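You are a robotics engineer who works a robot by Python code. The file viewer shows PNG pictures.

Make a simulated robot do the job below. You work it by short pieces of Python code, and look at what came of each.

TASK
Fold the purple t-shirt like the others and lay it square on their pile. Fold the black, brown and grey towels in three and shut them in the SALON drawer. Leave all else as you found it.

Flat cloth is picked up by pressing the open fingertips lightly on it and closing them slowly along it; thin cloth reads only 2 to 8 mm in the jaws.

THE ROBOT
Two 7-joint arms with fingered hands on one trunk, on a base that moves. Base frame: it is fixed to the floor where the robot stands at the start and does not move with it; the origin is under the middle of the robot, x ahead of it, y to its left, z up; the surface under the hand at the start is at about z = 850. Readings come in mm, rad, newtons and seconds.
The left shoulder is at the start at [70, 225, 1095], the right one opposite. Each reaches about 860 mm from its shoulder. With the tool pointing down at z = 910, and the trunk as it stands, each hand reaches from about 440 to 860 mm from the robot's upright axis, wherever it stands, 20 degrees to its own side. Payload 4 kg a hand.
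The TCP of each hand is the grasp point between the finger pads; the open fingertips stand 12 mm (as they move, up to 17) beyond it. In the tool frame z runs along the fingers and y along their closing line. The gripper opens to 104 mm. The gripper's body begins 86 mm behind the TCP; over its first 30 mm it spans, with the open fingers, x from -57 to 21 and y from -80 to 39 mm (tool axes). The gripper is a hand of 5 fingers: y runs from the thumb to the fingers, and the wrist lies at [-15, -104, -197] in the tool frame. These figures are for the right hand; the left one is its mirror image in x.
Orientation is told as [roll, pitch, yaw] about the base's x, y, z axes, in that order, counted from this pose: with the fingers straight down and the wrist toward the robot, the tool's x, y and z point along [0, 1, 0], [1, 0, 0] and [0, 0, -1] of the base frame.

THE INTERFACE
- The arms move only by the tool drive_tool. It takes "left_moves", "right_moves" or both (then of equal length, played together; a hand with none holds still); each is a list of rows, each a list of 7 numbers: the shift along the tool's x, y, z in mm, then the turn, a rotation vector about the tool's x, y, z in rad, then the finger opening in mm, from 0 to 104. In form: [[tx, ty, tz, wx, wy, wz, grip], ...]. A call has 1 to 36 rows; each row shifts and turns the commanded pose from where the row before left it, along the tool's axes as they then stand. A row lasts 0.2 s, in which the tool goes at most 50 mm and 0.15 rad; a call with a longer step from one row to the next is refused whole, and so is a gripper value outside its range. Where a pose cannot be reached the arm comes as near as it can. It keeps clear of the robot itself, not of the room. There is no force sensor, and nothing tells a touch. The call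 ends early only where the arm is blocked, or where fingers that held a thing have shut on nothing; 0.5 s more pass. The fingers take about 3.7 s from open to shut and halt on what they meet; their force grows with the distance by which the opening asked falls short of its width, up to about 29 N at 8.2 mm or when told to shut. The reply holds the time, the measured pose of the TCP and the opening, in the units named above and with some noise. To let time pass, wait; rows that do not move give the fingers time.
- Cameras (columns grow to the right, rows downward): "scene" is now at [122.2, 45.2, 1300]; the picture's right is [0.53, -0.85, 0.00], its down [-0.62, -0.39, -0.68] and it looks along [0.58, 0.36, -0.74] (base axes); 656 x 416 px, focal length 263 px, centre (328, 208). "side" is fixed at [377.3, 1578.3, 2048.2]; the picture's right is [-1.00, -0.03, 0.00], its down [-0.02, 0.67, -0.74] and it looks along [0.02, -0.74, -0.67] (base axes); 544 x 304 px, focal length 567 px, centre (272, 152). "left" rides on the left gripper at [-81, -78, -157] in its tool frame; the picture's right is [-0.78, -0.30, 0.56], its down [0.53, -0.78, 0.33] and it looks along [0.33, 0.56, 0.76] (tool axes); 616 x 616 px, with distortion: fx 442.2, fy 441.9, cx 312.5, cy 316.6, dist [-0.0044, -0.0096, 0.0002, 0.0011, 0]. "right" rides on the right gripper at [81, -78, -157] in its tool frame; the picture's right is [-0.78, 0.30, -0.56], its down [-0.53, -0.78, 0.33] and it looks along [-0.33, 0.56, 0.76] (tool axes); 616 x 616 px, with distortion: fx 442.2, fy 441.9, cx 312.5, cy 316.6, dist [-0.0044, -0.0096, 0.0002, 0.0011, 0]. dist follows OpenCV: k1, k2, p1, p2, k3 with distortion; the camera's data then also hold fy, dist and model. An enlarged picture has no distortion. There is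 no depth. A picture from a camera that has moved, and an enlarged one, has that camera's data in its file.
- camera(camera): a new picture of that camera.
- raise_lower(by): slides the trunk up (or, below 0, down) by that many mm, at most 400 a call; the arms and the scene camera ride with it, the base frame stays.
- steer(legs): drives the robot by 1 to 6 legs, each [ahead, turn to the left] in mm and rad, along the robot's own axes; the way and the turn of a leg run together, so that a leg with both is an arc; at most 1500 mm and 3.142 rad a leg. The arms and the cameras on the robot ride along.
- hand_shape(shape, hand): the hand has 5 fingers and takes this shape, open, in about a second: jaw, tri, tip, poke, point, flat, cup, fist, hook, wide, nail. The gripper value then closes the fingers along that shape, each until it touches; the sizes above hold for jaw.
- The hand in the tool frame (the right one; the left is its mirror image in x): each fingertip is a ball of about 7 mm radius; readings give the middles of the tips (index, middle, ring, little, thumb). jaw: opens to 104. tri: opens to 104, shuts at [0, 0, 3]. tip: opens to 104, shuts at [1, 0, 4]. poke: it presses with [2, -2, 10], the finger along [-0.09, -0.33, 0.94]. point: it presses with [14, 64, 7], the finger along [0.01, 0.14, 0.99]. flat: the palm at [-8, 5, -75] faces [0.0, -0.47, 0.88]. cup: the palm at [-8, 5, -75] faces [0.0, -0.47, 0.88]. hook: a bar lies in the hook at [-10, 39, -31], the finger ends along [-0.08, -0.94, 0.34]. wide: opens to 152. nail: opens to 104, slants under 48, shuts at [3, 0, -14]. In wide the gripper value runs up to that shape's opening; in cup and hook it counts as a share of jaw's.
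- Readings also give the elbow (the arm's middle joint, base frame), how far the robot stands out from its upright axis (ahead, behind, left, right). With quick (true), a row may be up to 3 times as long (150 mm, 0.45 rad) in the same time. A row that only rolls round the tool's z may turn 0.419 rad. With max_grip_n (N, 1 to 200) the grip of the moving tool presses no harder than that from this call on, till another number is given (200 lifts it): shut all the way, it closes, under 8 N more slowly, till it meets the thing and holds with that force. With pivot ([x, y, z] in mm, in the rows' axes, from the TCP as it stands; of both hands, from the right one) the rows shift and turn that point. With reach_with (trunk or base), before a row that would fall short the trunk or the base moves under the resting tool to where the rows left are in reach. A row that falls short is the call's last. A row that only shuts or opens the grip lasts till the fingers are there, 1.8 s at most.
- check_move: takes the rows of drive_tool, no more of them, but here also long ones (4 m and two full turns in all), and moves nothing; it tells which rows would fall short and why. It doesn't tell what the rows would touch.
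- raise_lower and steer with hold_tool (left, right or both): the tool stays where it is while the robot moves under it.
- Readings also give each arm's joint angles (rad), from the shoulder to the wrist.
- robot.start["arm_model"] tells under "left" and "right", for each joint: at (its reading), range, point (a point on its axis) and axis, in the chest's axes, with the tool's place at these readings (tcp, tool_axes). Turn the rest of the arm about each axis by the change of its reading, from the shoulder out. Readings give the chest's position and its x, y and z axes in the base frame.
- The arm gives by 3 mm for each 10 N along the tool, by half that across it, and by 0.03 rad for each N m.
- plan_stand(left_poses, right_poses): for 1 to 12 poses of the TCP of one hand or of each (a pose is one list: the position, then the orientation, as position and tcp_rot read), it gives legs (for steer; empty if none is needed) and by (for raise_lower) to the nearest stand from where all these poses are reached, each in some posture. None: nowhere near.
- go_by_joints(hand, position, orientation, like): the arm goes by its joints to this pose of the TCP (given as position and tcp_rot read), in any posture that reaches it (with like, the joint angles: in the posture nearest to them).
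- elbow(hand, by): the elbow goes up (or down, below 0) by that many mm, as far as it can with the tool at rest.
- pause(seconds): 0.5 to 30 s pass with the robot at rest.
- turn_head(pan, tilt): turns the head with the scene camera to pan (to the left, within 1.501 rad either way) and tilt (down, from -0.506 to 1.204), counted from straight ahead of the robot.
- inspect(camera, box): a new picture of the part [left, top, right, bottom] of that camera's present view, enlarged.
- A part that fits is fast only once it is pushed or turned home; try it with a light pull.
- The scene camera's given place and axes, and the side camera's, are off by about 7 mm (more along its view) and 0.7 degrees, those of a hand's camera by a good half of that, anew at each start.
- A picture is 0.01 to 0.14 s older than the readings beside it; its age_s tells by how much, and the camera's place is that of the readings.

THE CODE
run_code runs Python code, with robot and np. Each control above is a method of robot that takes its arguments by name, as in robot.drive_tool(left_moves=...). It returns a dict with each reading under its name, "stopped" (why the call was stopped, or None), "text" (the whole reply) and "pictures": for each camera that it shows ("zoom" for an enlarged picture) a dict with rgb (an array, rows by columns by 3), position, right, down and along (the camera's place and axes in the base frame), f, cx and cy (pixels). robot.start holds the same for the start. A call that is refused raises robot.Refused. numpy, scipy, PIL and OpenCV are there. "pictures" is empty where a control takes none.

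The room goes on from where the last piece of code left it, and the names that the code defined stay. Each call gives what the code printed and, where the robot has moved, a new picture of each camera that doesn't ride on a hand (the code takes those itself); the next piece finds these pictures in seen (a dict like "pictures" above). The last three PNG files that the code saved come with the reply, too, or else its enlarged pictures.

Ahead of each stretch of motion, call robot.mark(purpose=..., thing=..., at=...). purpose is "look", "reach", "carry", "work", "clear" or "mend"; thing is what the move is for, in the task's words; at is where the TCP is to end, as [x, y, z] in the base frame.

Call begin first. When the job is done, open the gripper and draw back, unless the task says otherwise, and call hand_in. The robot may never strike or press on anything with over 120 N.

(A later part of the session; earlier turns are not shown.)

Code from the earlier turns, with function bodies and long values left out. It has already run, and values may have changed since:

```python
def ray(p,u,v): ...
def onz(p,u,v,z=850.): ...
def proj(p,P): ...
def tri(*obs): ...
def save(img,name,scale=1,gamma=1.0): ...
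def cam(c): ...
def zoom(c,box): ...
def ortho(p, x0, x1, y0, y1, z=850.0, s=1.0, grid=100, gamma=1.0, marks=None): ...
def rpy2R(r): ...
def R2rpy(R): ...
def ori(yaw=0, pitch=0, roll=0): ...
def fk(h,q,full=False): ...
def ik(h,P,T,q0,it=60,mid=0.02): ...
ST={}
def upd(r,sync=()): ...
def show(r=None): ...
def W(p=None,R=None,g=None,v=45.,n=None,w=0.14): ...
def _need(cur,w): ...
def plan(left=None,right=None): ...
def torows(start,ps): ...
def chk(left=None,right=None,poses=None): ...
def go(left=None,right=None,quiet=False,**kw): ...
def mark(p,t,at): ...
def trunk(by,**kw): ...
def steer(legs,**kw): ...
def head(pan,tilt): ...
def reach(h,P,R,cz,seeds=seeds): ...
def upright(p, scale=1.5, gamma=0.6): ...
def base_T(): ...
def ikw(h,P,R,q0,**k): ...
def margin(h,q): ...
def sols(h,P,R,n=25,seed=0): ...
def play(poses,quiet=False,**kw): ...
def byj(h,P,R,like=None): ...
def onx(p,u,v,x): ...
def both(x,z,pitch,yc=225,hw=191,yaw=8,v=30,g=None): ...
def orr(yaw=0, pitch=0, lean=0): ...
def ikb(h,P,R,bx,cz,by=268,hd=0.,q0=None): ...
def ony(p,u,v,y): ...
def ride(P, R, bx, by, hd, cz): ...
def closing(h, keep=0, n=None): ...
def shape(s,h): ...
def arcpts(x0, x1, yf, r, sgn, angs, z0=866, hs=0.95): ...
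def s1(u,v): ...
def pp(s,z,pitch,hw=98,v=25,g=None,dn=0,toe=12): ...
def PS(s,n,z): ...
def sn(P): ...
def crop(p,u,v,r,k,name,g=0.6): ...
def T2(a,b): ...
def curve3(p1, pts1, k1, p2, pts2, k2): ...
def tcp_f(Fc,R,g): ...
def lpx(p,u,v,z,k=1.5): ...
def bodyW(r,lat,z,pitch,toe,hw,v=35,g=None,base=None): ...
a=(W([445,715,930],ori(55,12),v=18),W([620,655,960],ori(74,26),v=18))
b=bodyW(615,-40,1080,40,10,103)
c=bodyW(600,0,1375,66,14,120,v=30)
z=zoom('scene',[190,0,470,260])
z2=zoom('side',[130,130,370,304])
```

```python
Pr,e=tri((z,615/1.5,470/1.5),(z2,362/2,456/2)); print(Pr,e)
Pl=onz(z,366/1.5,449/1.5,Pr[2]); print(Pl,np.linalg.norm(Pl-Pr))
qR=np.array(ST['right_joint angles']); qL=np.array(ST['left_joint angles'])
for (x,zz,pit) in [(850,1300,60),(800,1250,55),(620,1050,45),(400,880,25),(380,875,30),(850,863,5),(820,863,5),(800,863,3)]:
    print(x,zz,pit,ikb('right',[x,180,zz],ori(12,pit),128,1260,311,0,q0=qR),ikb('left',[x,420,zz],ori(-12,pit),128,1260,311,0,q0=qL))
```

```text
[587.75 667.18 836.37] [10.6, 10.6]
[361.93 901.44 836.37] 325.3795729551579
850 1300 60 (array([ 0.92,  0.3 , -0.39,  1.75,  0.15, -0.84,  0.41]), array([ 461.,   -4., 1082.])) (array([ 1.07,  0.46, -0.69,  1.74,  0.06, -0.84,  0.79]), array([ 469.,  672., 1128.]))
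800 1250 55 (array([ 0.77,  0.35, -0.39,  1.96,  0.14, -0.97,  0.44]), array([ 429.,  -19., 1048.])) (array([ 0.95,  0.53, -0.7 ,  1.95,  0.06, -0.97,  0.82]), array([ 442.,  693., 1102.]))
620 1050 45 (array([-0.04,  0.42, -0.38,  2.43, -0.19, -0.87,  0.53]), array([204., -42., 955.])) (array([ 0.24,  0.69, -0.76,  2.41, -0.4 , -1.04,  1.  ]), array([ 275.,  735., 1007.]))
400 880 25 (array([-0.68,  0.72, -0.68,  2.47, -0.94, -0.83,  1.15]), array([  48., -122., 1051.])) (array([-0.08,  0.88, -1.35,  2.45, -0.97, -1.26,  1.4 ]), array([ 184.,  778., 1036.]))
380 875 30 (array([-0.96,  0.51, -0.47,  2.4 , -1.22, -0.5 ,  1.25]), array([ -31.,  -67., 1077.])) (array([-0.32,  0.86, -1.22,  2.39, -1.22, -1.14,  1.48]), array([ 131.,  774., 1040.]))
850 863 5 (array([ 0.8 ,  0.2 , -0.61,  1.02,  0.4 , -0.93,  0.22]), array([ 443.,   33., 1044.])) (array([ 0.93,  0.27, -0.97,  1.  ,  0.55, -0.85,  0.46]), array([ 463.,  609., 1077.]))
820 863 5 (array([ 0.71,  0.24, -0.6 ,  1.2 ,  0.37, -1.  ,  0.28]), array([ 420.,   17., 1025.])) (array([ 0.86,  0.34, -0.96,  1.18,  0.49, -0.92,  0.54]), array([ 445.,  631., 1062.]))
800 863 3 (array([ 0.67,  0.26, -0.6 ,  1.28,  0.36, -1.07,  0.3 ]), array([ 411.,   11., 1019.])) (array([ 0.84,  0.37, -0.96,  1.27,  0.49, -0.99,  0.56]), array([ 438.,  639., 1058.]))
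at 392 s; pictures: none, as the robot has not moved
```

```python
mark('carry','black towel',[830,170,1385])
steer([[0,-0.853]])
def two(x,z,pitch,yc=290,hw=122,toe=12,v=30,g=None,dx=0):
    return W([x+dx,yc+hw,z],ori(-toe,pitch),v=v,g=g),W([x-dx,yc-hw,z],ori(toe,pitch),v=v,g=g)
def go2(lst,**k): return go([a[0] for a in lst],[a[1] for a in lst],**k)
def chk2(lst): return chk([a[0] for a in lst],[a[1] for a in lst])
rr=chk2([two(820,1385,66),two(700,1250,55),two(400,1015,40),two(590,885,20)])
```

```text
left [ 654.   434.  1374.6] rpy [  0.52 -66.   -14.09] gap 1.1 q [1.077, 0.593, -0.595, 2.162, 0.152, -1.093, 0.805] elbow [375.0, 712.0, 1142.0]
right [ 655.3  194.  1374.6] rpy [  0.29 -66.    14.09] gap 0.3 q [0.922, 0.314, -0.335, 2.159, 0.162, -1.136, 0.447] elbow [385.0, -9.0, 1084.0]
t 394.5 base [50.4, 309.9, -0.0] chest [52.0, 311.9, 1260.1]
check 34 rows: left hand would fall short: row 20, 21, 22, 23, 24, 25, 26 (row 20: joint 4 at its end (1 is at the shoulder); short by 7.0 mm and 0.0 rad; another posture of the arm reaches the last pose; with reach_with the robot looks for a place from which the rows are in reach)
right hand would fall short: row 20, 21, 22, 23, 24, 25, 26 (row 20: joint 4 at its end (1 is at the shoulder); short by 24.0 mm and 0.017 rad; another posture of the arm reaches the last pose; with reach_with the robot looks for a place from which the rows are in reach)
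left fingertips at the last pose, as now bent (base frame): [[598.0, 399.0, 886.0], [602.0, 420.0, 885.0], [598.0, 437.0, 886.0], [598.0, 452.0, 898.0], [590.0, 410.0, 887.0]]
right fingertips at the last pose, as now bent (base frame): [[598.0, 179.0, 884.0], [603.0, 158.0, 884.0], [597.0, 141.0, 886.0], [598.0, 126.0, 898.0], [590.0, 165.0, 885.0]]
at 395 s; pictures: scene, side
```

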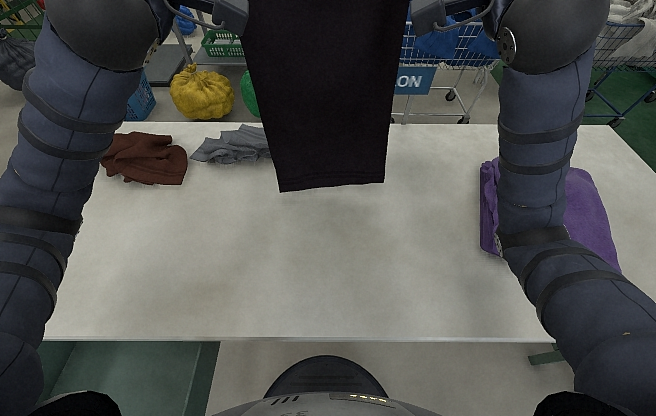

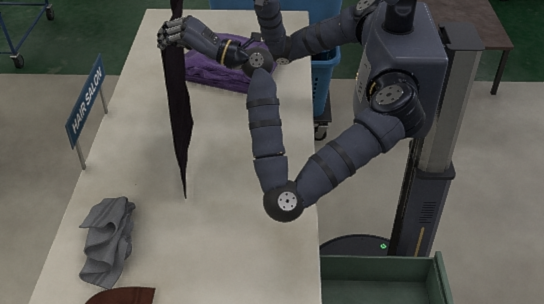

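```python
z=zoom('scene',[230,120,430,230]); z2=zoom('side',[140,130,240,220]); save(z,'a.png',1.5,0.5); save(z2,'b.png',1.5,0.5)
for x0,zz,pit in [(430,1010,45),(430,1010,55),(440,1000,50)]:
    print(x0,zz,pit); rr=chk2([two(830,1385,66),two(720,1260,60),two(x0,zz,pit),two(520,975,38),two(610,885,20)])
```

```text
430 1010 45
check 34 rows: left hand would fall short: row 22, 23, 24, 25 (row 22: joint 4 at its end (1 is at the shoulder); short by 30.0 mm and 0.017 rad; another posture of the arm reaches the last pose; with reach_with the robot looks for a place from which the rows are in reach)
right hand would fall short: row 21, 22, 23, 24, 25 (row 21: joint 4 at its end (1 is at the shoulder); short by 29.0 mm and 0.017 rad; another posture of the arm reaches the last pose; with reach_with the robot looks for a place from which the rows are in reach)
left fingertips at the last pose, as now bent (base frame): [[618.0, 400.0, 885.0], [622.0, 421.0, 885.0], [618.0, 438.0, 885.0], [618.0, 453.0, 898.0], [609.0, 411.0, 886.0]]
right fingertips at the last pose, as now bent (base frame): [[618.0, 178.0, 884.0], [623.0, 157.0, 884.0], [617.0, 140.0, 885.0], [618.0, 125.0, 897.0], [610.0, 164.0, 885.0]]
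430 1010 55
check 34 rows: right hand would fall short: row 23 (row 23: joint 4 at its end (1 is at the shoulder); short by 30.0 mm and 0.017 rad; another posture of the arm reaches the last pose; with reach_with the robot looks for a place from which the rows are in reach)
left fingertips at the last pose, as now bent (base frame): [[619.0, 400.0, 885.0], [622.0, 421.0, 885.0], [618.0, 438.0, 885.0], [618.0, 453.0, 898.0], [610.0, 411.0, 886.0]]
right fingertips at the last pose, as now bent (base frame): [[618.0, 178.0, 884.0], [624.0, 157.0, 884.0], [618.0, 140.0, 885.0], [619.0, 125.0, 897.0], [611.0, 164.0, 885.0]]
440 1000 50
check 33 rows: right hand would fall short: row 23 (row 23: joint 4 at its end (1 is at the shoulder); short by 10.0 mm and 0.0 rad; another posture of the arm reaches the last pose; with reach_with the robot looks for a place from which the rows are in reach)
left fingertips at the last pose, as now bent (base frame): [[618.0, 399.0, 885.0], [622.0, 421.0, 885.0], [617.0, 437.0, 885.0], [618.0, 452.0, 898.0], [609.0, 410.0, 886.0]]
right fingertips at the last pose, as now bent (base frame): [[617.0, 179.0, 884.0], [623.0, 158.0, 883.0], [617.0, 141.0, 885.0], [618.0, 126.0, 897.0], [610.0, 165.0, 885.0]]
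at 397 s; pictures: scene, side, a.png, b.png
```

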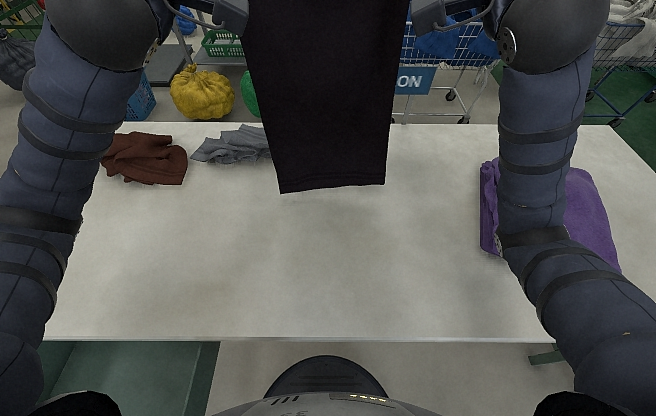

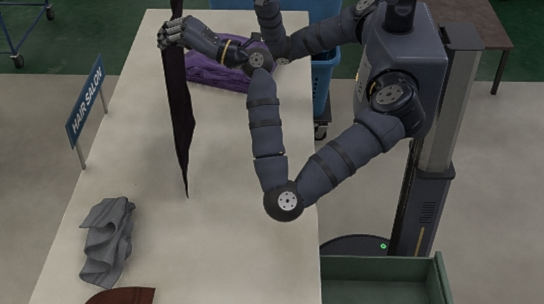

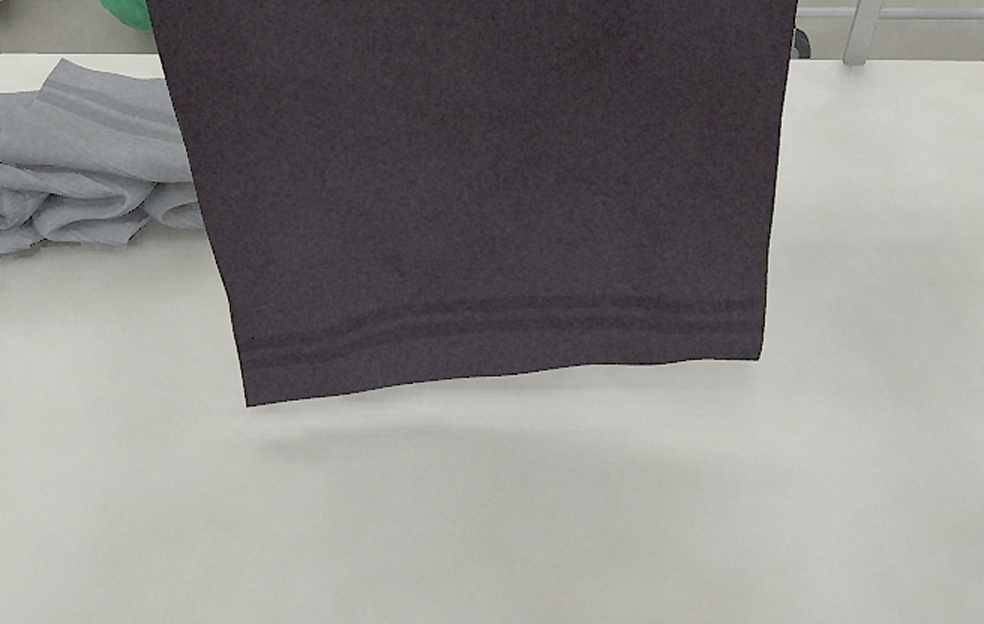

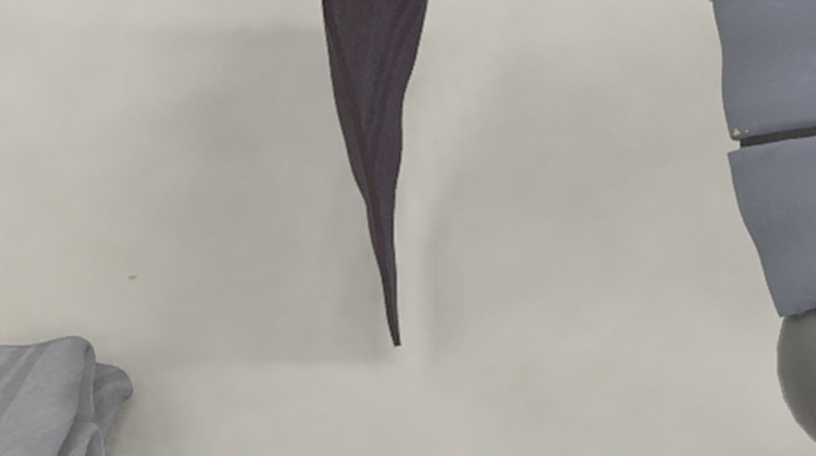

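```python
Pl,e=tri((z,247/1.5,405/1.5),(z2,398/1.5,346/1.5)); print(Pl,e)
print(onz(z,760/1.5,359/1.5,Pl[2]))
print(onx(z,247/1.5,405/1.5,640),onx(z,760/1.5,359/1.5,665))
print(ST['left_finger_gap'],ST['right_finger_gap'])
for x0,zz,pit in [(450,1005,55),(445,1000,58)]:
    print(x0,zz,pit); rr=chk2([two(830,1385,66,yc=300),two(720,1260,62,yc=300),two(x0,zz,pit,yc=300),two(530,975,42,yc=300),two(620,885,20,yc=300)])
```

```text
[652.61 452.28 857.04] [3.4, 3.4]
[692.9  144.3  857.04]
[640.   446.59 877.81] [665.   153.4  889.51]
1.1 0.3
450 1005 55
check 33 rows: every row is in reach
left fingertips at the last pose, as now bent (base frame): [[628.0, 409.0, 885.0], [632.0, 431.0, 885.0], [628.0, 447.0, 885.0], [628.0, 462.0, 898.0], [619.0, 420.0, 887.0]]
right fingertips at the last pose, as now bent (base frame): [[627.0, 189.0, 884.0], [633.0, 167.0, 884.0], [627.0, 151.0, 886.0], [628.0, 136.0, 898.0], [620.0, 175.0, 885.0]]
445 1000 58
check 33 rows: every row is in reach
left fingertips at the last pose, as now bent (base frame): [[628.0, 409.0, 885.0], [632.0, 431.0, 885.0], [628.0, 447.0, 885.0], [628.0, 462.0, 898.0], [619.0, 420.0, 887.0]]
right fingertips at the last pose, as now bent (base frame): [[627.0, 189.0, 884.0], [633.0, 167.0, 884.0], [627.0, 151.0, 886.0], [628.0, 136.0, 897.0], [620.0, 175.0, 885.0]]
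at 397 s; pictures: scene, side
```

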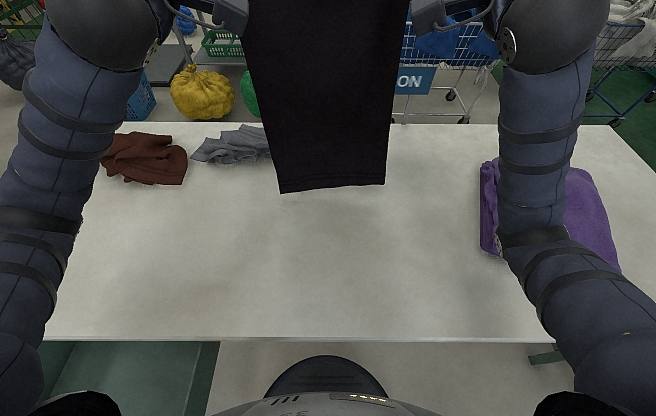

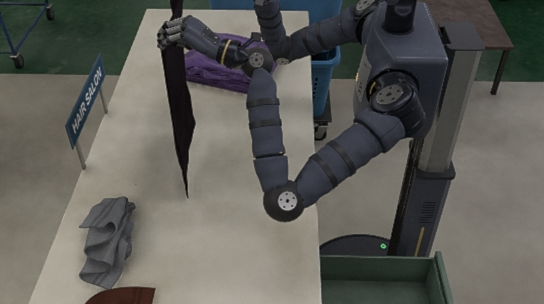

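```python
YC=278
p1=[two(760,1388,66,yc=295,v=28),two(855,1385,66,yc=YC,v=18)]
p2=[two(835,1370,66,yc=YC,v=12),two(770,1320,64,yc=YC,v=22)]
p3=[two(700,1250,62,yc=YC,v=28),two(455,1003,58,yc=YC,v=28)]
rr=chk2(p1+p2+p3)
mark('work','black towel',[455,YC-122,1003])
go2(p1+p2)
z=zoom('scene',[230,100,470,250]); z2=zoom('side',[90,90,250,220]); save(z,'a.png',1.5,0.5); save(z2,'b.png',1.5,0.5)
```

```text
check 34 rows: every row is in reach
left fingertips at the last pose, as now bent (base frame): [[461.0, 388.0, 1010.0], [465.0, 409.0, 1009.0], [462.0, 425.0, 1005.0], [456.0, 442.0, 1013.0], [454.0, 399.0, 1004.0]]
right fingertips at the last pose, as now bent (base frame): [[461.0, 166.0, 1008.0], [467.0, 144.0, 1009.0], [461.0, 128.0, 1004.0], [456.0, 111.0, 1013.0], [455.0, 152.0, 1003.0]]
left [ 769.9  398.4 1321.2] rpy [  0.17 -64.11 -12.32] gap 1.1 q [1.059, 0.384, -0.668, 1.74, -0.033, -0.826, 0.787] elbow [399.0, 649.0, 1123.0]
right [ 769.2  155.  1320.4] rpy [ -0.17 -64.23  12.2 ] gap 0.3 q [0.894, 0.326, -0.321, 1.778, 0.192, -0.78, 0.356] elbow [380.0, -12.0, 1078.0]
t 401.9 base [50.4, 309.9, 0.001] chest [52.1, 311.2, 1261.0]
at 402 s; pictures: scene, side, a.png, b.png
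```

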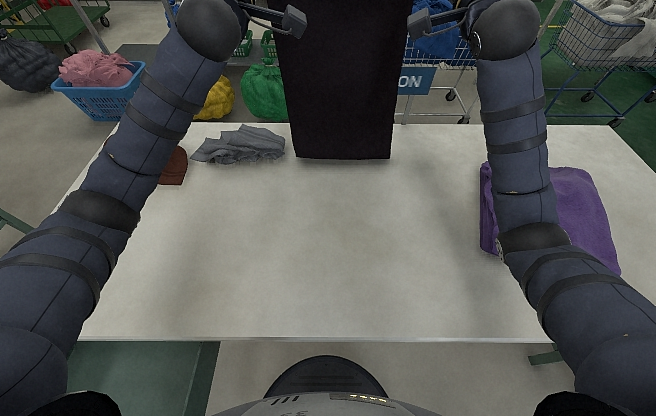

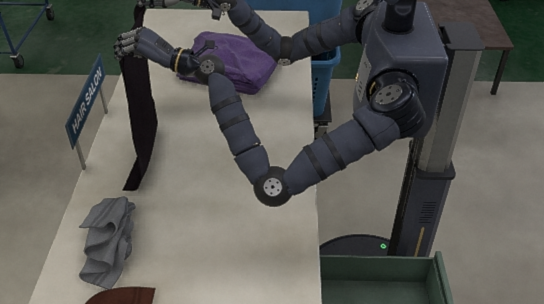

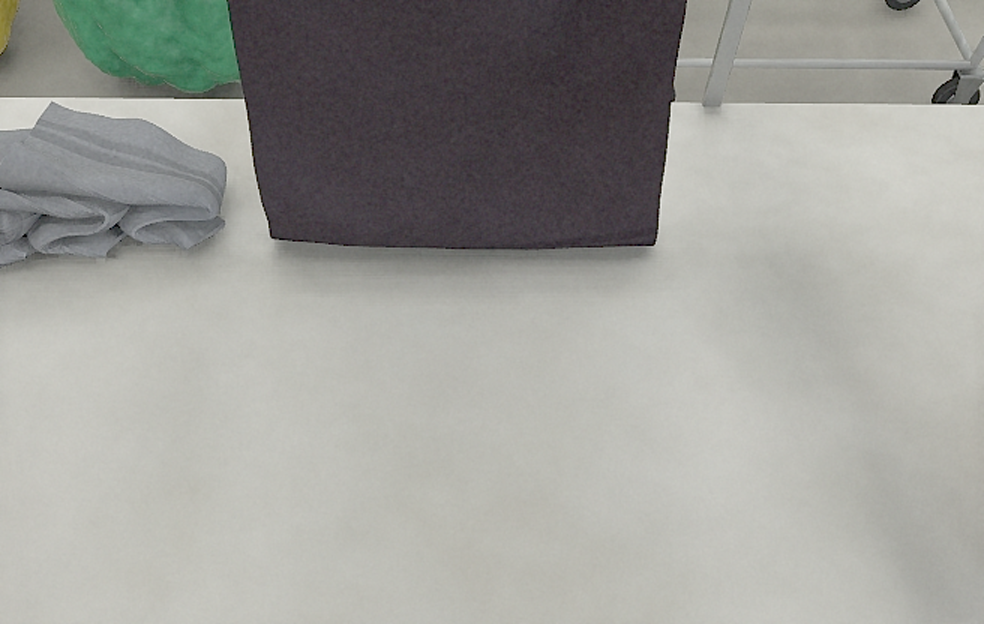

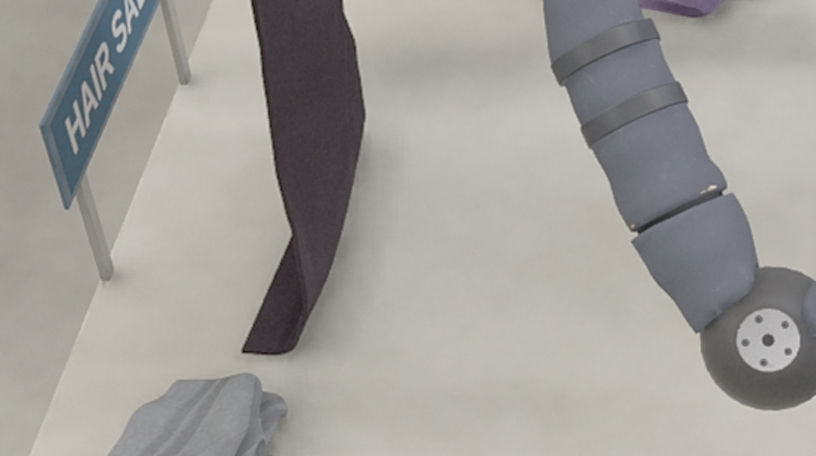

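```python
go2(p3)
z=zoom('scene',[230,120,470,280]); z2=zoom('side',[100,90,300,220]); save(z,'a.png',1.5,0.5); save(z2,'b.png',2,0.5)
save(ortho(z,380,920,50,500,z=855,s=1.6,grid=50,gamma=0.5),'c.png')
```

```text
left [ 454.9  399.  1003.8] rpy [  0.29 -58.21 -12.43] gap 0.9 q [-0.26, 0.609, -0.791, 2.368, -1.318, -0.759, 1.421] elbow [62.0, 714.0, 987.0]
right [ 455.2  155.1 1002.4] rpy [  0.11 -57.93  11.8 ] gap 0.3 q [-0.663, 0.199, -0.127, 2.407, -0.353, -0.07, 0.428] elbow [-62.0, 23.0, 992.0]
t 407.4 base [50.5, 309.9, 0.001] chest [52.7, 311.1, 1259.8]
at 407 s; pictures: scene, side, a.png, b.png, c.png
```

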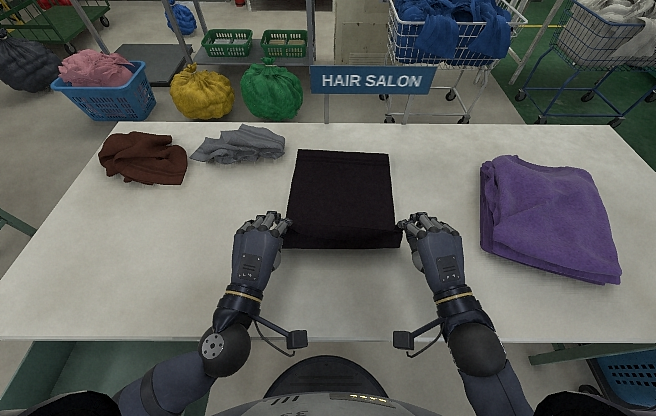

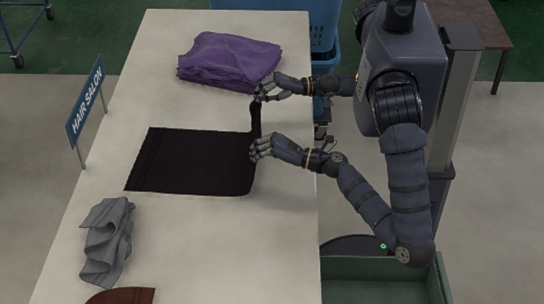

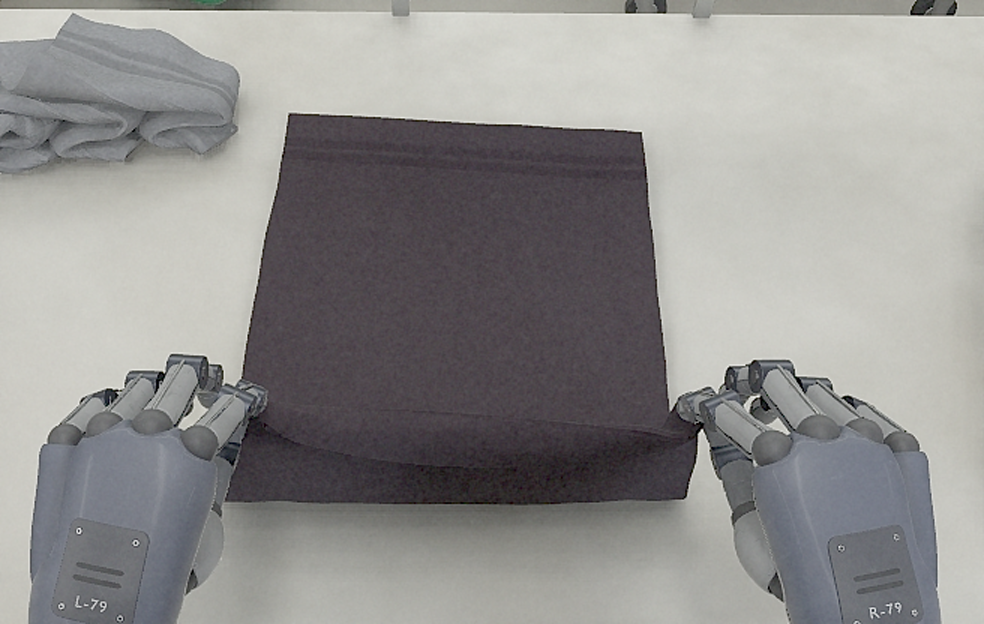

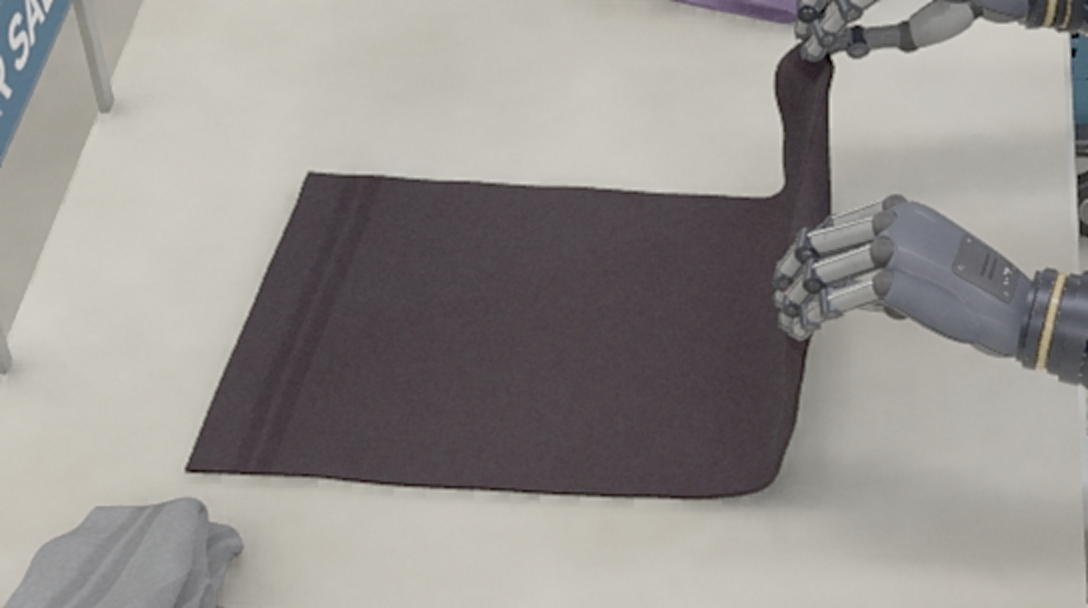

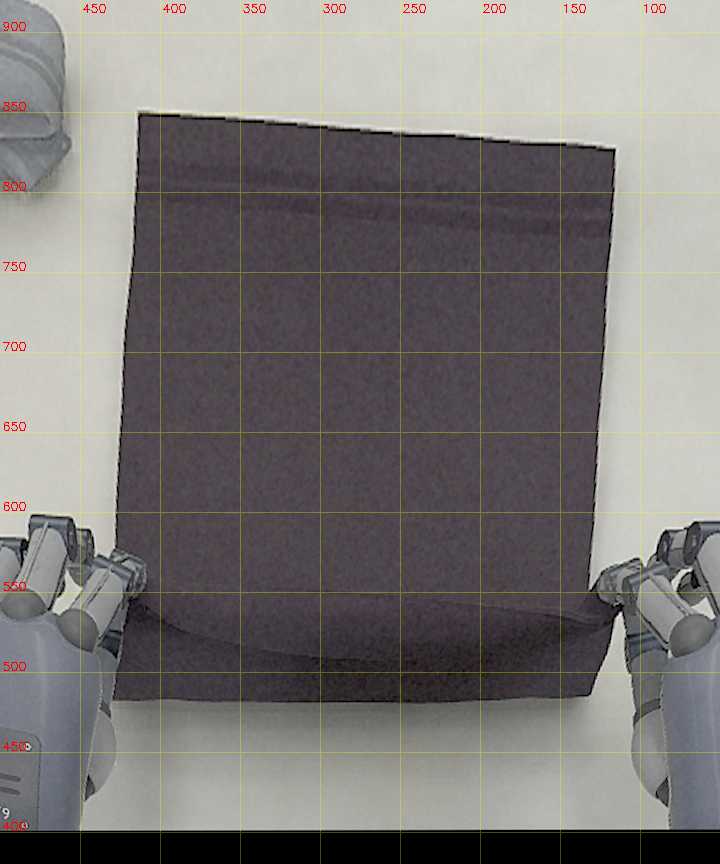

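```python
def two2(xl,yl,xr,yr,z,pitch,toe=12,v=25,g=None):
    return W([xl,yl,z],ori(-toe,pitch),v=v,g=g),W([xr,yr,z],ori(toe,pitch),v=v,g=g)
p=[two2(525,400,505,153,988,45),two2(590,400,555,150,950,28),two2(625,399,583,148,905,14,v=18)]
rr=chk2(p)
mark('work','black towel',[583,148,905])
go2(p)
z=zoom('scene',[230,120,470,280]); z2=zoom('side',[100,90,300,220]); save(z2,'b.png',2,0.5)
save(ortho(z,380,920,50,500,z=860,s=1.6,grid=50,gamma=0.5),'c.png')
l=zoom('left',[150,200,616,616]); r=zoom('right',[0,200,466,616]); save(np.hstack([l['rgb'],r['rgb']]),'a.png',1.1,0.45)
```

```text
check 11 rows: every row is in reach
left fingertips at the last pose, as now bent (base frame): [[633.0, 387.0, 904.0], [637.0, 408.0, 904.0], [633.0, 425.0, 905.0], [635.0, 439.0, 918.0], [625.0, 397.0, 907.0]]
right fingertips at the last pose, as now bent (base frame): [[590.0, 158.0, 903.0], [596.0, 137.0, 902.0], [590.0, 121.0, 905.0], [592.0, 106.0, 917.0], [583.0, 145.0, 905.0]]
left [624.1 395.6 907.3] rpy [ -0.29 -14.09 -12.32] gap 1.1 q [0.515, 0.461, -0.817, 1.855, 0.141, -1.141, 0.728] elbow [281.0, 671.0, 1004.0]
right [582.6 148.5 905.8] rpy [  0.4  -13.98  11.92] gap 0.3 q [0.162, 0.447, -0.387, 2.04, 0.211, -1.136, 0.375] elbow [190.0, -49.0, 966.0]
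t 410.1 base [50.5, 309.9, 0.001] chest [52.3, 311.4, 1260.2]
at 410 s; pictures: scene, side, b.png, c.png, a.png
```

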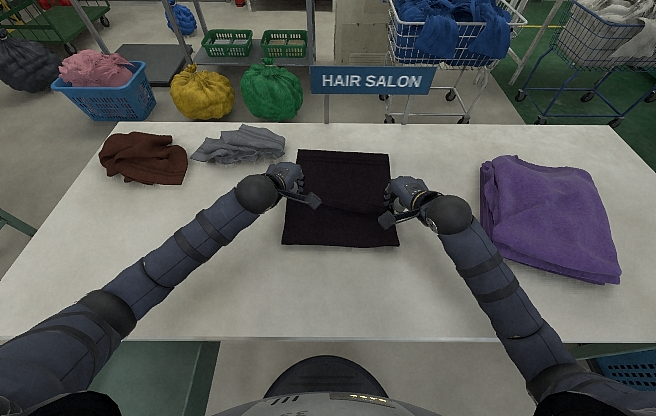

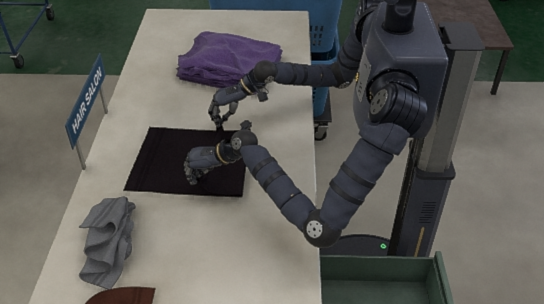

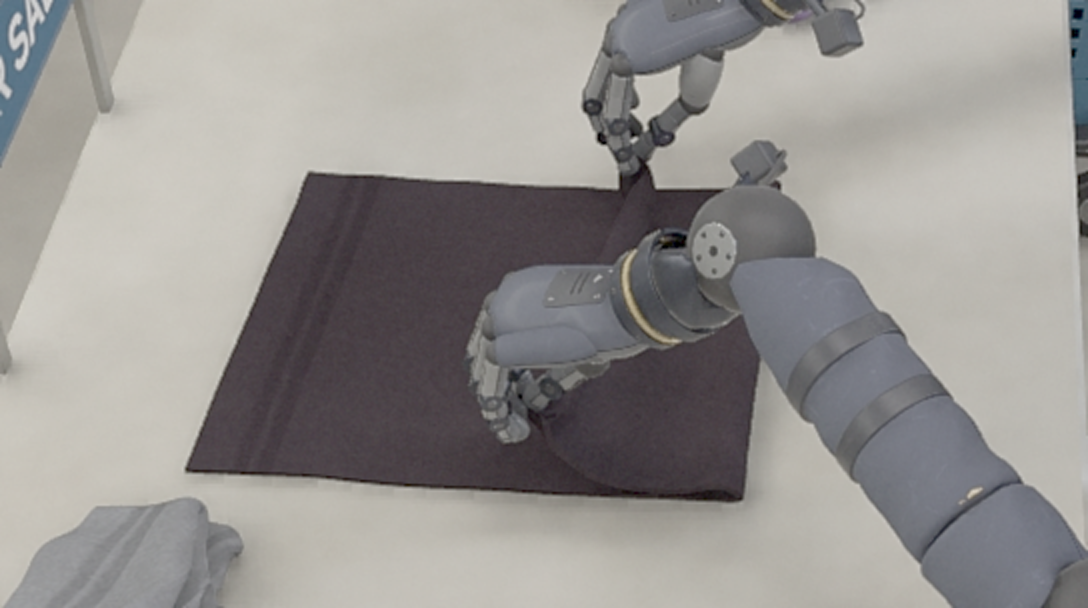

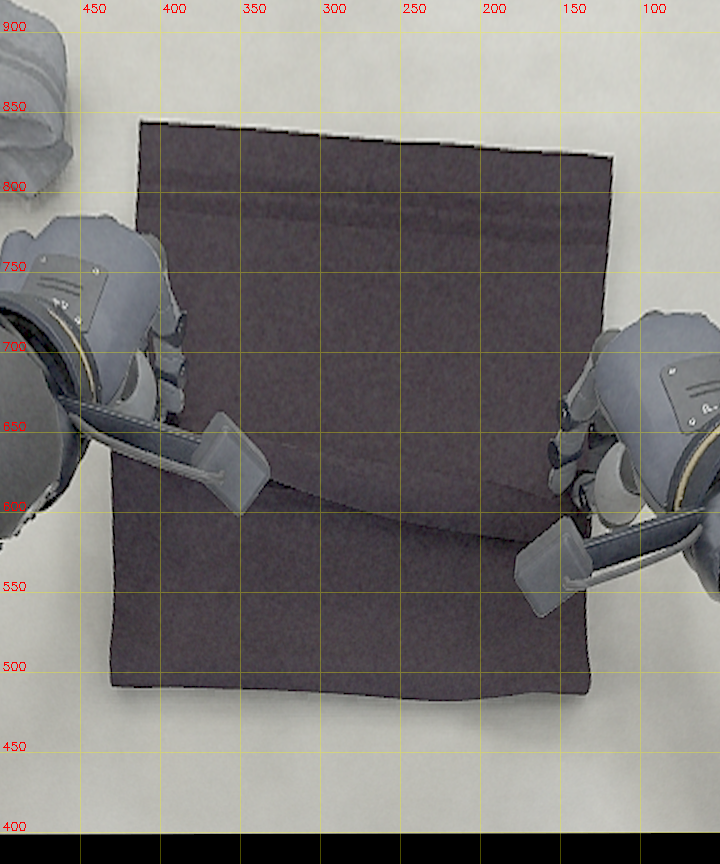

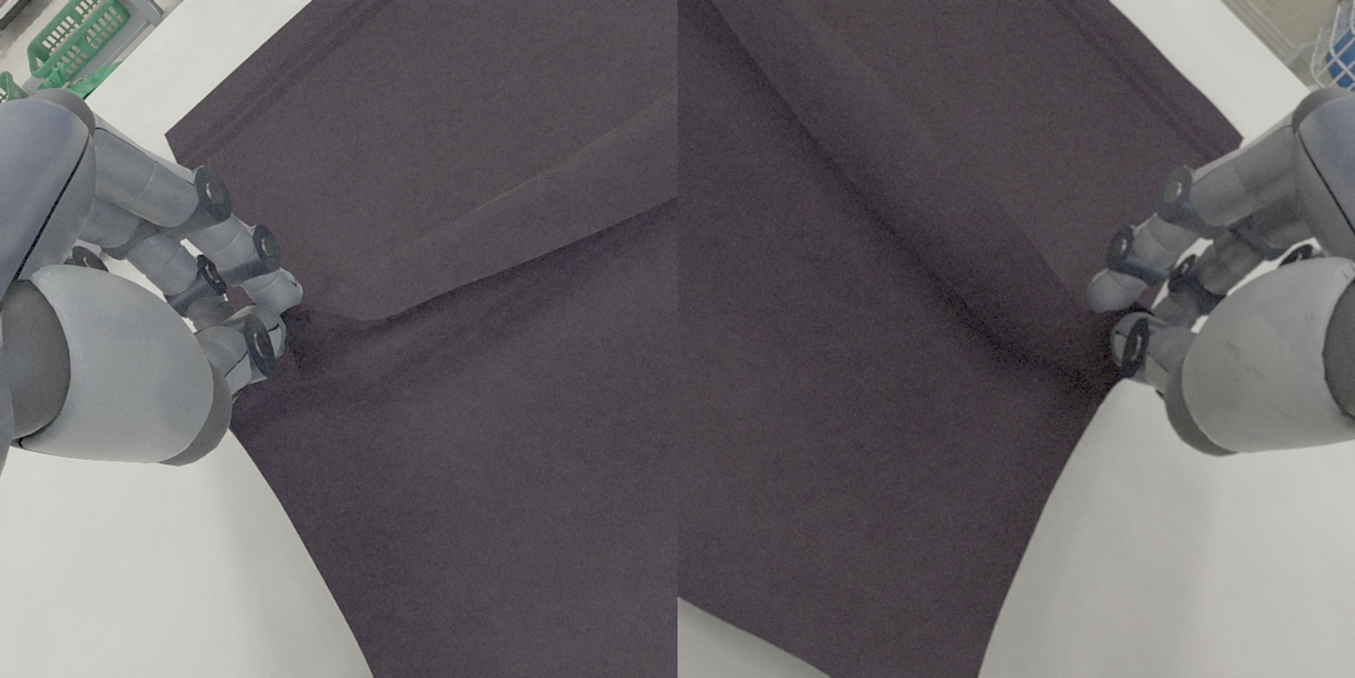

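```python
mark('work','black towel',[603,147,882])
go2([two2(632,399,603,147,882,6,v=14)],quiet=True)
mark('clear','black towel',[680,140,940])
go([W([634,399,884],ori(-12,6),g=26,n=5),W([662,403,893],ori(-12,6),g=32,v=14),W([705,400,945],ori(-8,14),g=36,v=30)],
   [W([605,147,884],ori(12,6),g=26,n=5),W([635,143,893],ori(12,6),g=32,v=14),W([685,140,945],ori(6,14),g=36,v=30)])
z=zoom('scene',[230,120,470,280]); z2=zoom('side',[100,90,300,220]); save(z2,'b.png',2,0.5)
save(ortho(z,380,920,50,500,z=860,s=1.6,grid=50,gamma=0.5),'c.png')
Lb=cam('left'); Rb=cam('right'); save(np.hstack([Lb['rgb'],Rb['rgb']]),'a.png',1.1,0.45)
```

```text
left [704.4 400.3 945.9] rpy [ -0.17 -13.92  -8.02] gap 34.5 q [0.716, 0.356, -0.787, 1.607, 0.218, -1.157, 0.677] elbow [337.0, 639.0, 1032.0]
right [684.3 139.7 944.7] rpy [  0.11 -13.81   6.19] gap 35.7 q [0.468, 0.339, -0.393, 1.745, 0.213, -1.197, 0.36] elbow [281.0, -15.0, 989.0]
t 416.0 base [50.5, 309.9, 0.001] chest [51.8, 311.3, 1260.3]
at 416 s; pictures: scene, side, b.png, c.png, a.png
```

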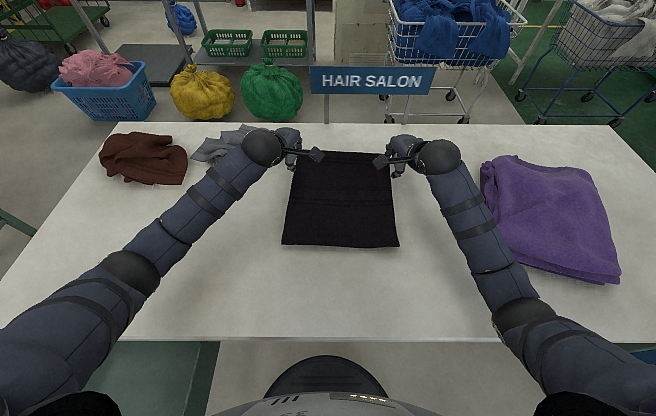

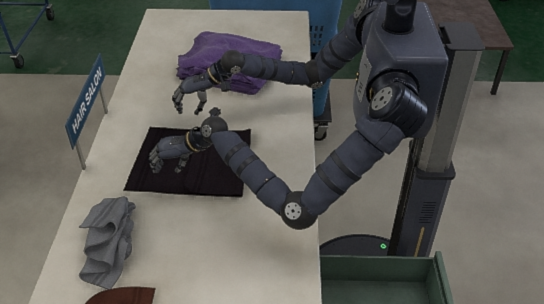

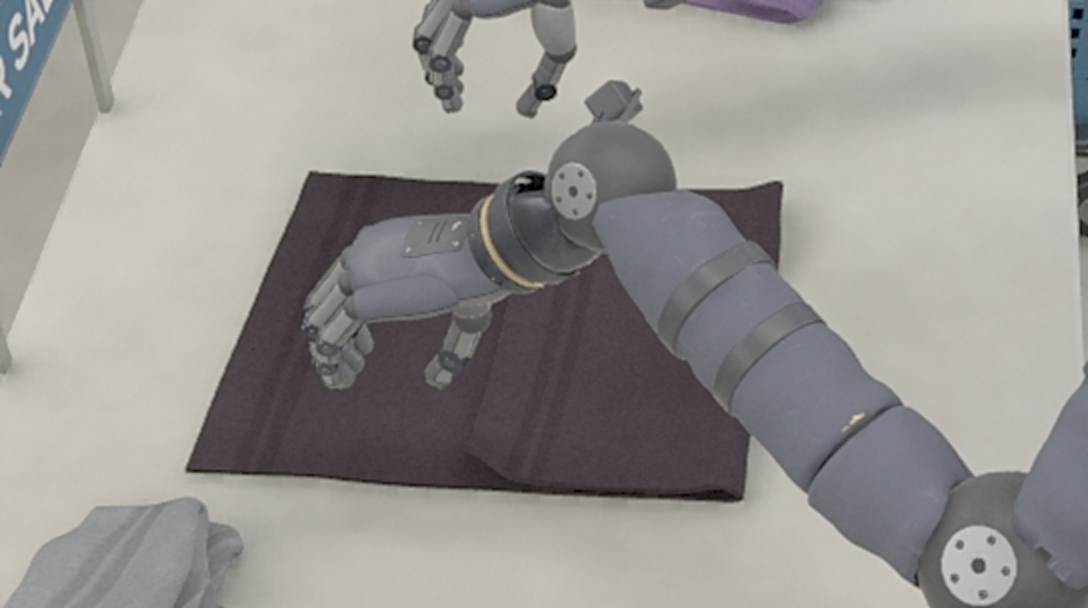

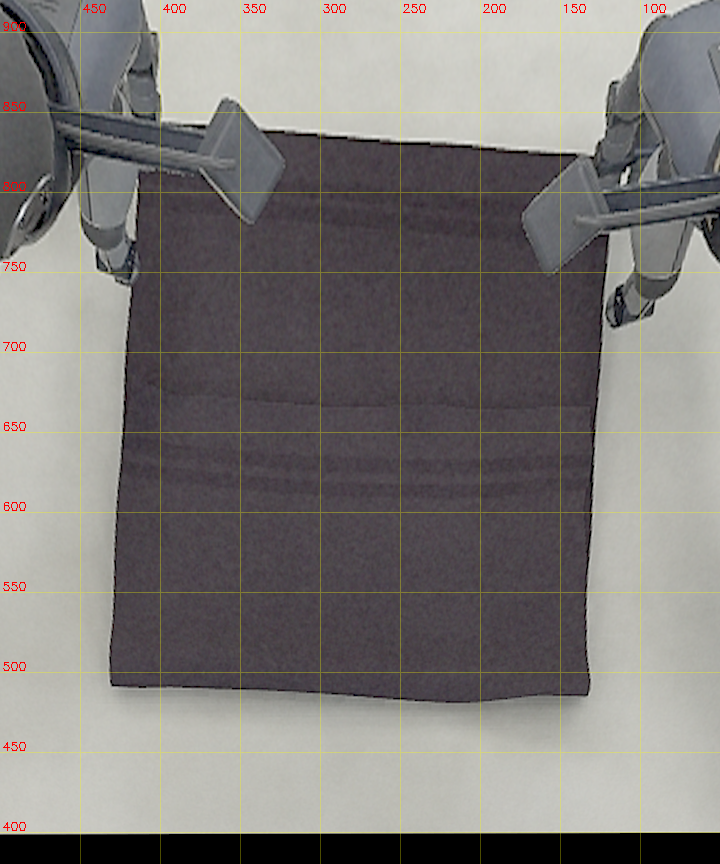

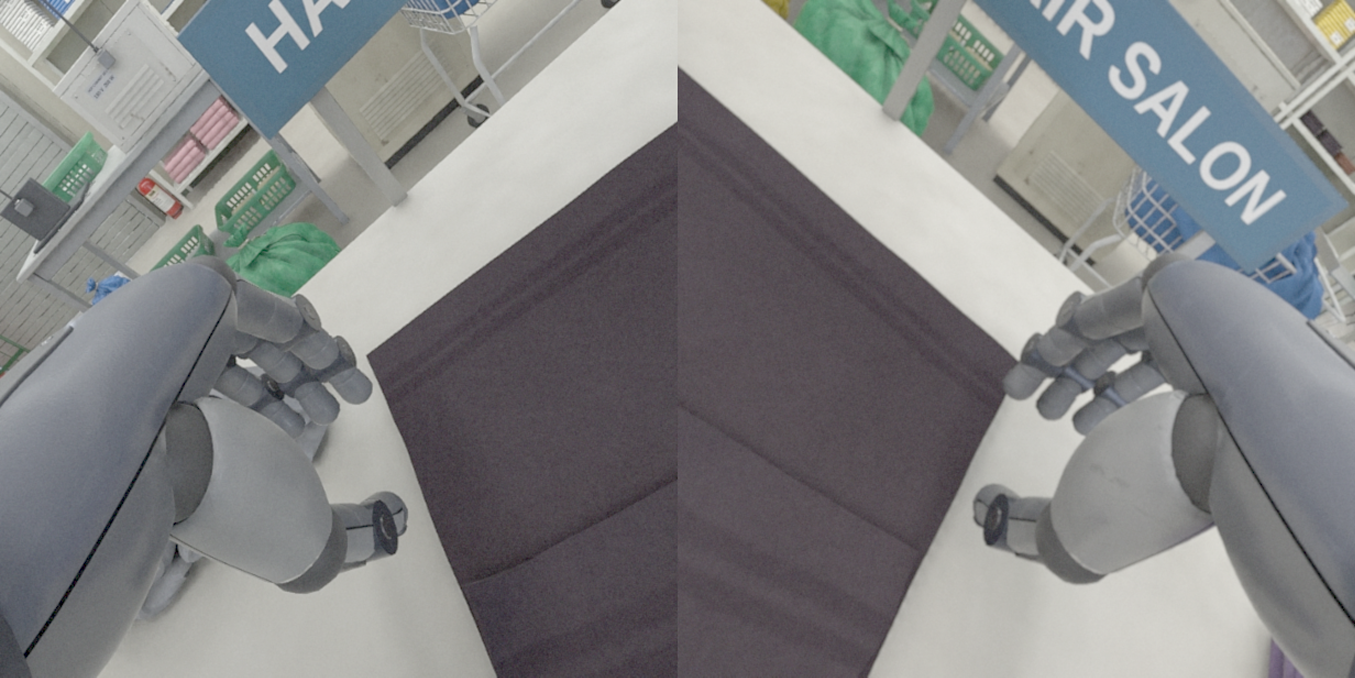

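```python
print('far-left',lpx(Lb,367/1.1*1.5,355/1.1*1.5,857),lpx(Lb,670/1.1*1.5,130/1.1*1.5,857),lpx(Lb,430/1.1*1.5,500/1.1*1.5,857))
print('right edges',[np.round(onz(Rb,u_/1.1-616,v_/1.1,857),1) for u_,v_ in [(1012,355),(800,175),(1000,405),(950,500)]])
print('C edge',lpx(Lb,468/1.1*1.5,583/1.1*1.5,864),onz(Rb,918/1.1-616,553/1.1,864))
qR=np.array(ST['right_joint angles']); qL=np.array(ST['left_joint angles'])
for bx_,cz in ((50,1260),(50,1225),(110,1260)):
    print(bx_,cz,ikb('left',[815,385,863],ori(-8,2),bx_,cz,310,0,q0=qL),ikb('right',[797,145,863],ori(2,2),bx_,cz,310,0,q0=qR))
print('drawer')
for bx_,hd_ in ((50,1.0),(50,1.2),(110,1.1),(110,1.3)):
  for cz in (1260,1200):
    print(bx_,hd_,cz)
    for x,zz in ((60,920),(205,720)):
        print('   L',ikb('left',[x,870,zz],ori(0,8),bx_,cz,310,hd_,q0=qL),'\n   R',ikb('right',[x,685,zz],ori(25,8),bx_,cz,310,hd_,q0=qR))
```

```text
far-left [846.87 409.06 857.  ] [830.54 176.07 857.  ] [720.53 412.37 857.  ]
right edges [array([826. , 119.5, 857. ]), array([835.3, 304.5, 857. ]), array([778.2, 114.1, 857. ]), array([699.8, 121.3, 857. ])]
C edge [671.24 410.34 864.  ] [663.32 128.71 864.  ]
50 1260 (array([ 1.08, -0.03, -0.82,  0.45,  0.5 , -0.76,  0.32]), array([ 417.,  510., 1118.])) (array([ 0.88,  0.12, -0.47,  0.82,  0.26, -0.95,  0.27]), array([ 384.,   56., 1063.]))
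50 1225 (array([ 1.08,  0.02, -0.82,  0.62,  0.49, -0.88,  0.36]), array([ 418.,  528., 1083.])) (array([ 0.89,  0.13, -0.46,  0.92,  0.27, -1.05,  0.28]), array([ 386.,   50., 1032.]))
110 1260 (array([ 0.87,  0.16, -0.84,  1.03,  0.37, -1.  ,  0.53]), array([ 440.,  574., 1059.])) (array([ 0.67,  0.2 , -0.46,  1.22,  0.22, -1.12,  0.35]), array([ 395.,   27., 1016.]))
drawer
50 1.0 1260
   L (array([ 0.47,  1.24, -0.76,  1.81,  1.76, -0.77, -0.81]), array([-323.,  714., 1160.])) 
   R None
   L (array([ 0.7 ,  0.64, -1.24,  1.13,  1.8 , -0.5 , -1.08]), array([-156.,  742., 1053.])) 
   R (array([-0.01, -0.34, -0.79,  1.22, -1.04, -1.38,  1.53]), array([179., 322., 953.]))
50 1.0 1200
   L (array([ 0.49,  1.28, -0.62,  1.89,  1.76, -0.89, -0.7 ]), array([-330.,  713., 1114.])) 
   R None
   L (array([ 0.72,  0.74, -1.17,  1.35,  1.59, -0.57, -0.8 ]), array([-183.,  750., 1012.])) 
   R (array([-0.02, -0.33, -0.84,  1.43, -1.  , -1.52,  1.39]), array([181., 318., 892.]))
50 1.2 1260
   L (array([ 0.74,  0.92, -0.91,  1.66,  1.63, -0.95, -0.79]), array([-313.,  691., 1111.])) 
   R None
   L (array([ 0.79,  0.34, -1.24,  0.88,  1.77, -0.63, -1.2 ]), array([-136.,  704., 1041.])) 
   R (array([-0.06, -0.26, -0.66,  1.38, -1.04, -1.43,  1.54]), array([192., 325., 944.]))
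50 1.2 1200
   L (array([ 0.8 ,  0.93, -0.83,  1.74,  1.63, -1.07, -0.68]), array([-316.,  697., 1065.])) 
   R None
   L (array([ 0.83,  0.45, -1.22,  1.13,  1.6 , -0.68, -0.92]), array([-168.,  717.,  999.])) 
   R (array([-0.06, -0.25, -0.72,  1.58, -1.01, -1.58,  1.41]), array([197., 324., 883.]))
110 1.1 1260
   L (array([ 0.5 ,  1.22, -0.75,  1.75,  1.85, -0.86, -0.96]), array([-297.,  678., 1155.])) 
   R None
   L (array([ 0.68,  0.64, -1.2 ,  1.13,  1.83, -0.58, -1.2 ]), array([-140.,  716., 1050.])) 
   R (array([ 0.04, -0.34, -0.92,  1.16, -0.95, -1.54,  1.7 ]), array([242., 349., 955.]))
110 1.1 1200
   L (array([ 0.52,  1.25, -0.63,  1.83,  1.84, -0.97, -0.85]), array([-303.,  678., 1109.])) 
   R None
   L (array([ 0.71,  0.74, -1.15,  1.35,  1.66, -0.64, -0.95]), array([-167.,  723., 1011.])) 
   R (array([ 0.06, -0.31, -0.99,  1.37, -0.91, -1.7 ,  1.57]), array([252., 350., 892.]))
110 1.3 1260
   L (array([ 0.77,  0.89, -0.91,  1.6 ,  1.71, -1.03, -0.93]), array([-283.,  659., 1111.])) 
   R None
   L (array([ 0.78,  0.34, -1.22,  0.88,  1.8 , -0.71, -1.3 ]), array([-116.,  682., 1040.])) 
   R (array([-0.07, -0.33, -0.68,  1.31, -1.09, -1.51,  1.65]), array([231., 342., 951.]))
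110 1.3 1200
   L (array([ 0.83,  0.92, -0.84,  1.67,  1.71, -1.13, -0.82]), array([-287.,  665., 1066.])) 
   R None
   L (array([ 0.82,  0.45, -1.21,  1.13,  1.66, -0.75, -1.05]), array([-149.,  692.,  998.])) 
   R (array([-0.09, -0.33, -0.72,  1.51, -1.1 , -1.63,  1.5 ]), array([227., 336., 892.]))
at 416 s; pictures: none, as the robot has not moved
```

```python
PL=np.array([811,386,863.]); PR=np.array([793,141,863.]); RL=ori(-8,2); RR=ori(0,2)
mark('reach','black towel',PR)
trunk(-35)
wl=[W(PL+[-14,0,30],ori(-8,6),g=34,v=30),W(PL,RL,g=34,v=12)]; wr=[W(PR+[-14,0,30],ori(0,6),g=34,v=30),W(PR,RR,g=34,v=12)]
rr=chk(wl,wr)
if 'every row' in rr['text']:
    go(wl,wr)
    l=zoom('left',[200,250,530,580]); r=zoom('right',[86,250,416,580]); save(np.hstack([l['rgb'],r['rgb']]),'a.png',1.1,0.45)
```

```text
left [704.5 399.4 911. ] rpy [ -0.11 -13.98  -8.08] gap 34.5 q [0.721, 0.358, -0.796, 1.606, 0.22, -1.155, 0.684] elbow [338.0, 640.0, 999.0]
right [684.5 139.7 910. ] rpy [  0.11 -13.92   6.19] gap 35.7 q [0.471, 0.342, -0.398, 1.744, 0.215, -1.194, 0.365] elbow [281.0, -16.0, 954.0]
t 417.1 base [50.4, 309.9, 0.001] chest [51.4, 311.3, 1225.4]
check 7 rows: every row is in reach
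left fingertips at the last pose, as now bent (base frame): [[835.0, 377.0, 860.0], [838.0, 394.0, 860.0], [840.0, 410.0, 863.0], [843.0, 424.0, 876.0], [786.0, 390.0, 859.0]]
right fingertips at the last pose, as now bent (base frame): [[818.0, 146.0, 860.0], [818.0, 129.0, 860.0], [818.0, 112.0, 864.0], [819.0, 97.0, 876.0], [768.0, 140.0, 859.0]]
left [810.6 386.5 865.5] rpy [-0.11 -2.12 -7.91] gap 33.4 q [1.059, 0.031, -0.784, 0.672, 0.452, -0.916, 0.365] elbow [416.0, 533.0, 1075.0]
right [792.4 140.7 865.5] rpy [-0.11 -2.01  0.  ] gap 35.1 q [0.874, 0.166, -0.499, 0.965, 0.267, -1.077, 0.344] elbow [385.0, 42.0, 1028.0]
t 419.0 base [50.4, 309.9, 0.001] chest [50.3, 311.4, 1224.6]
at 419 s; pictures: scene, side, a.png
```

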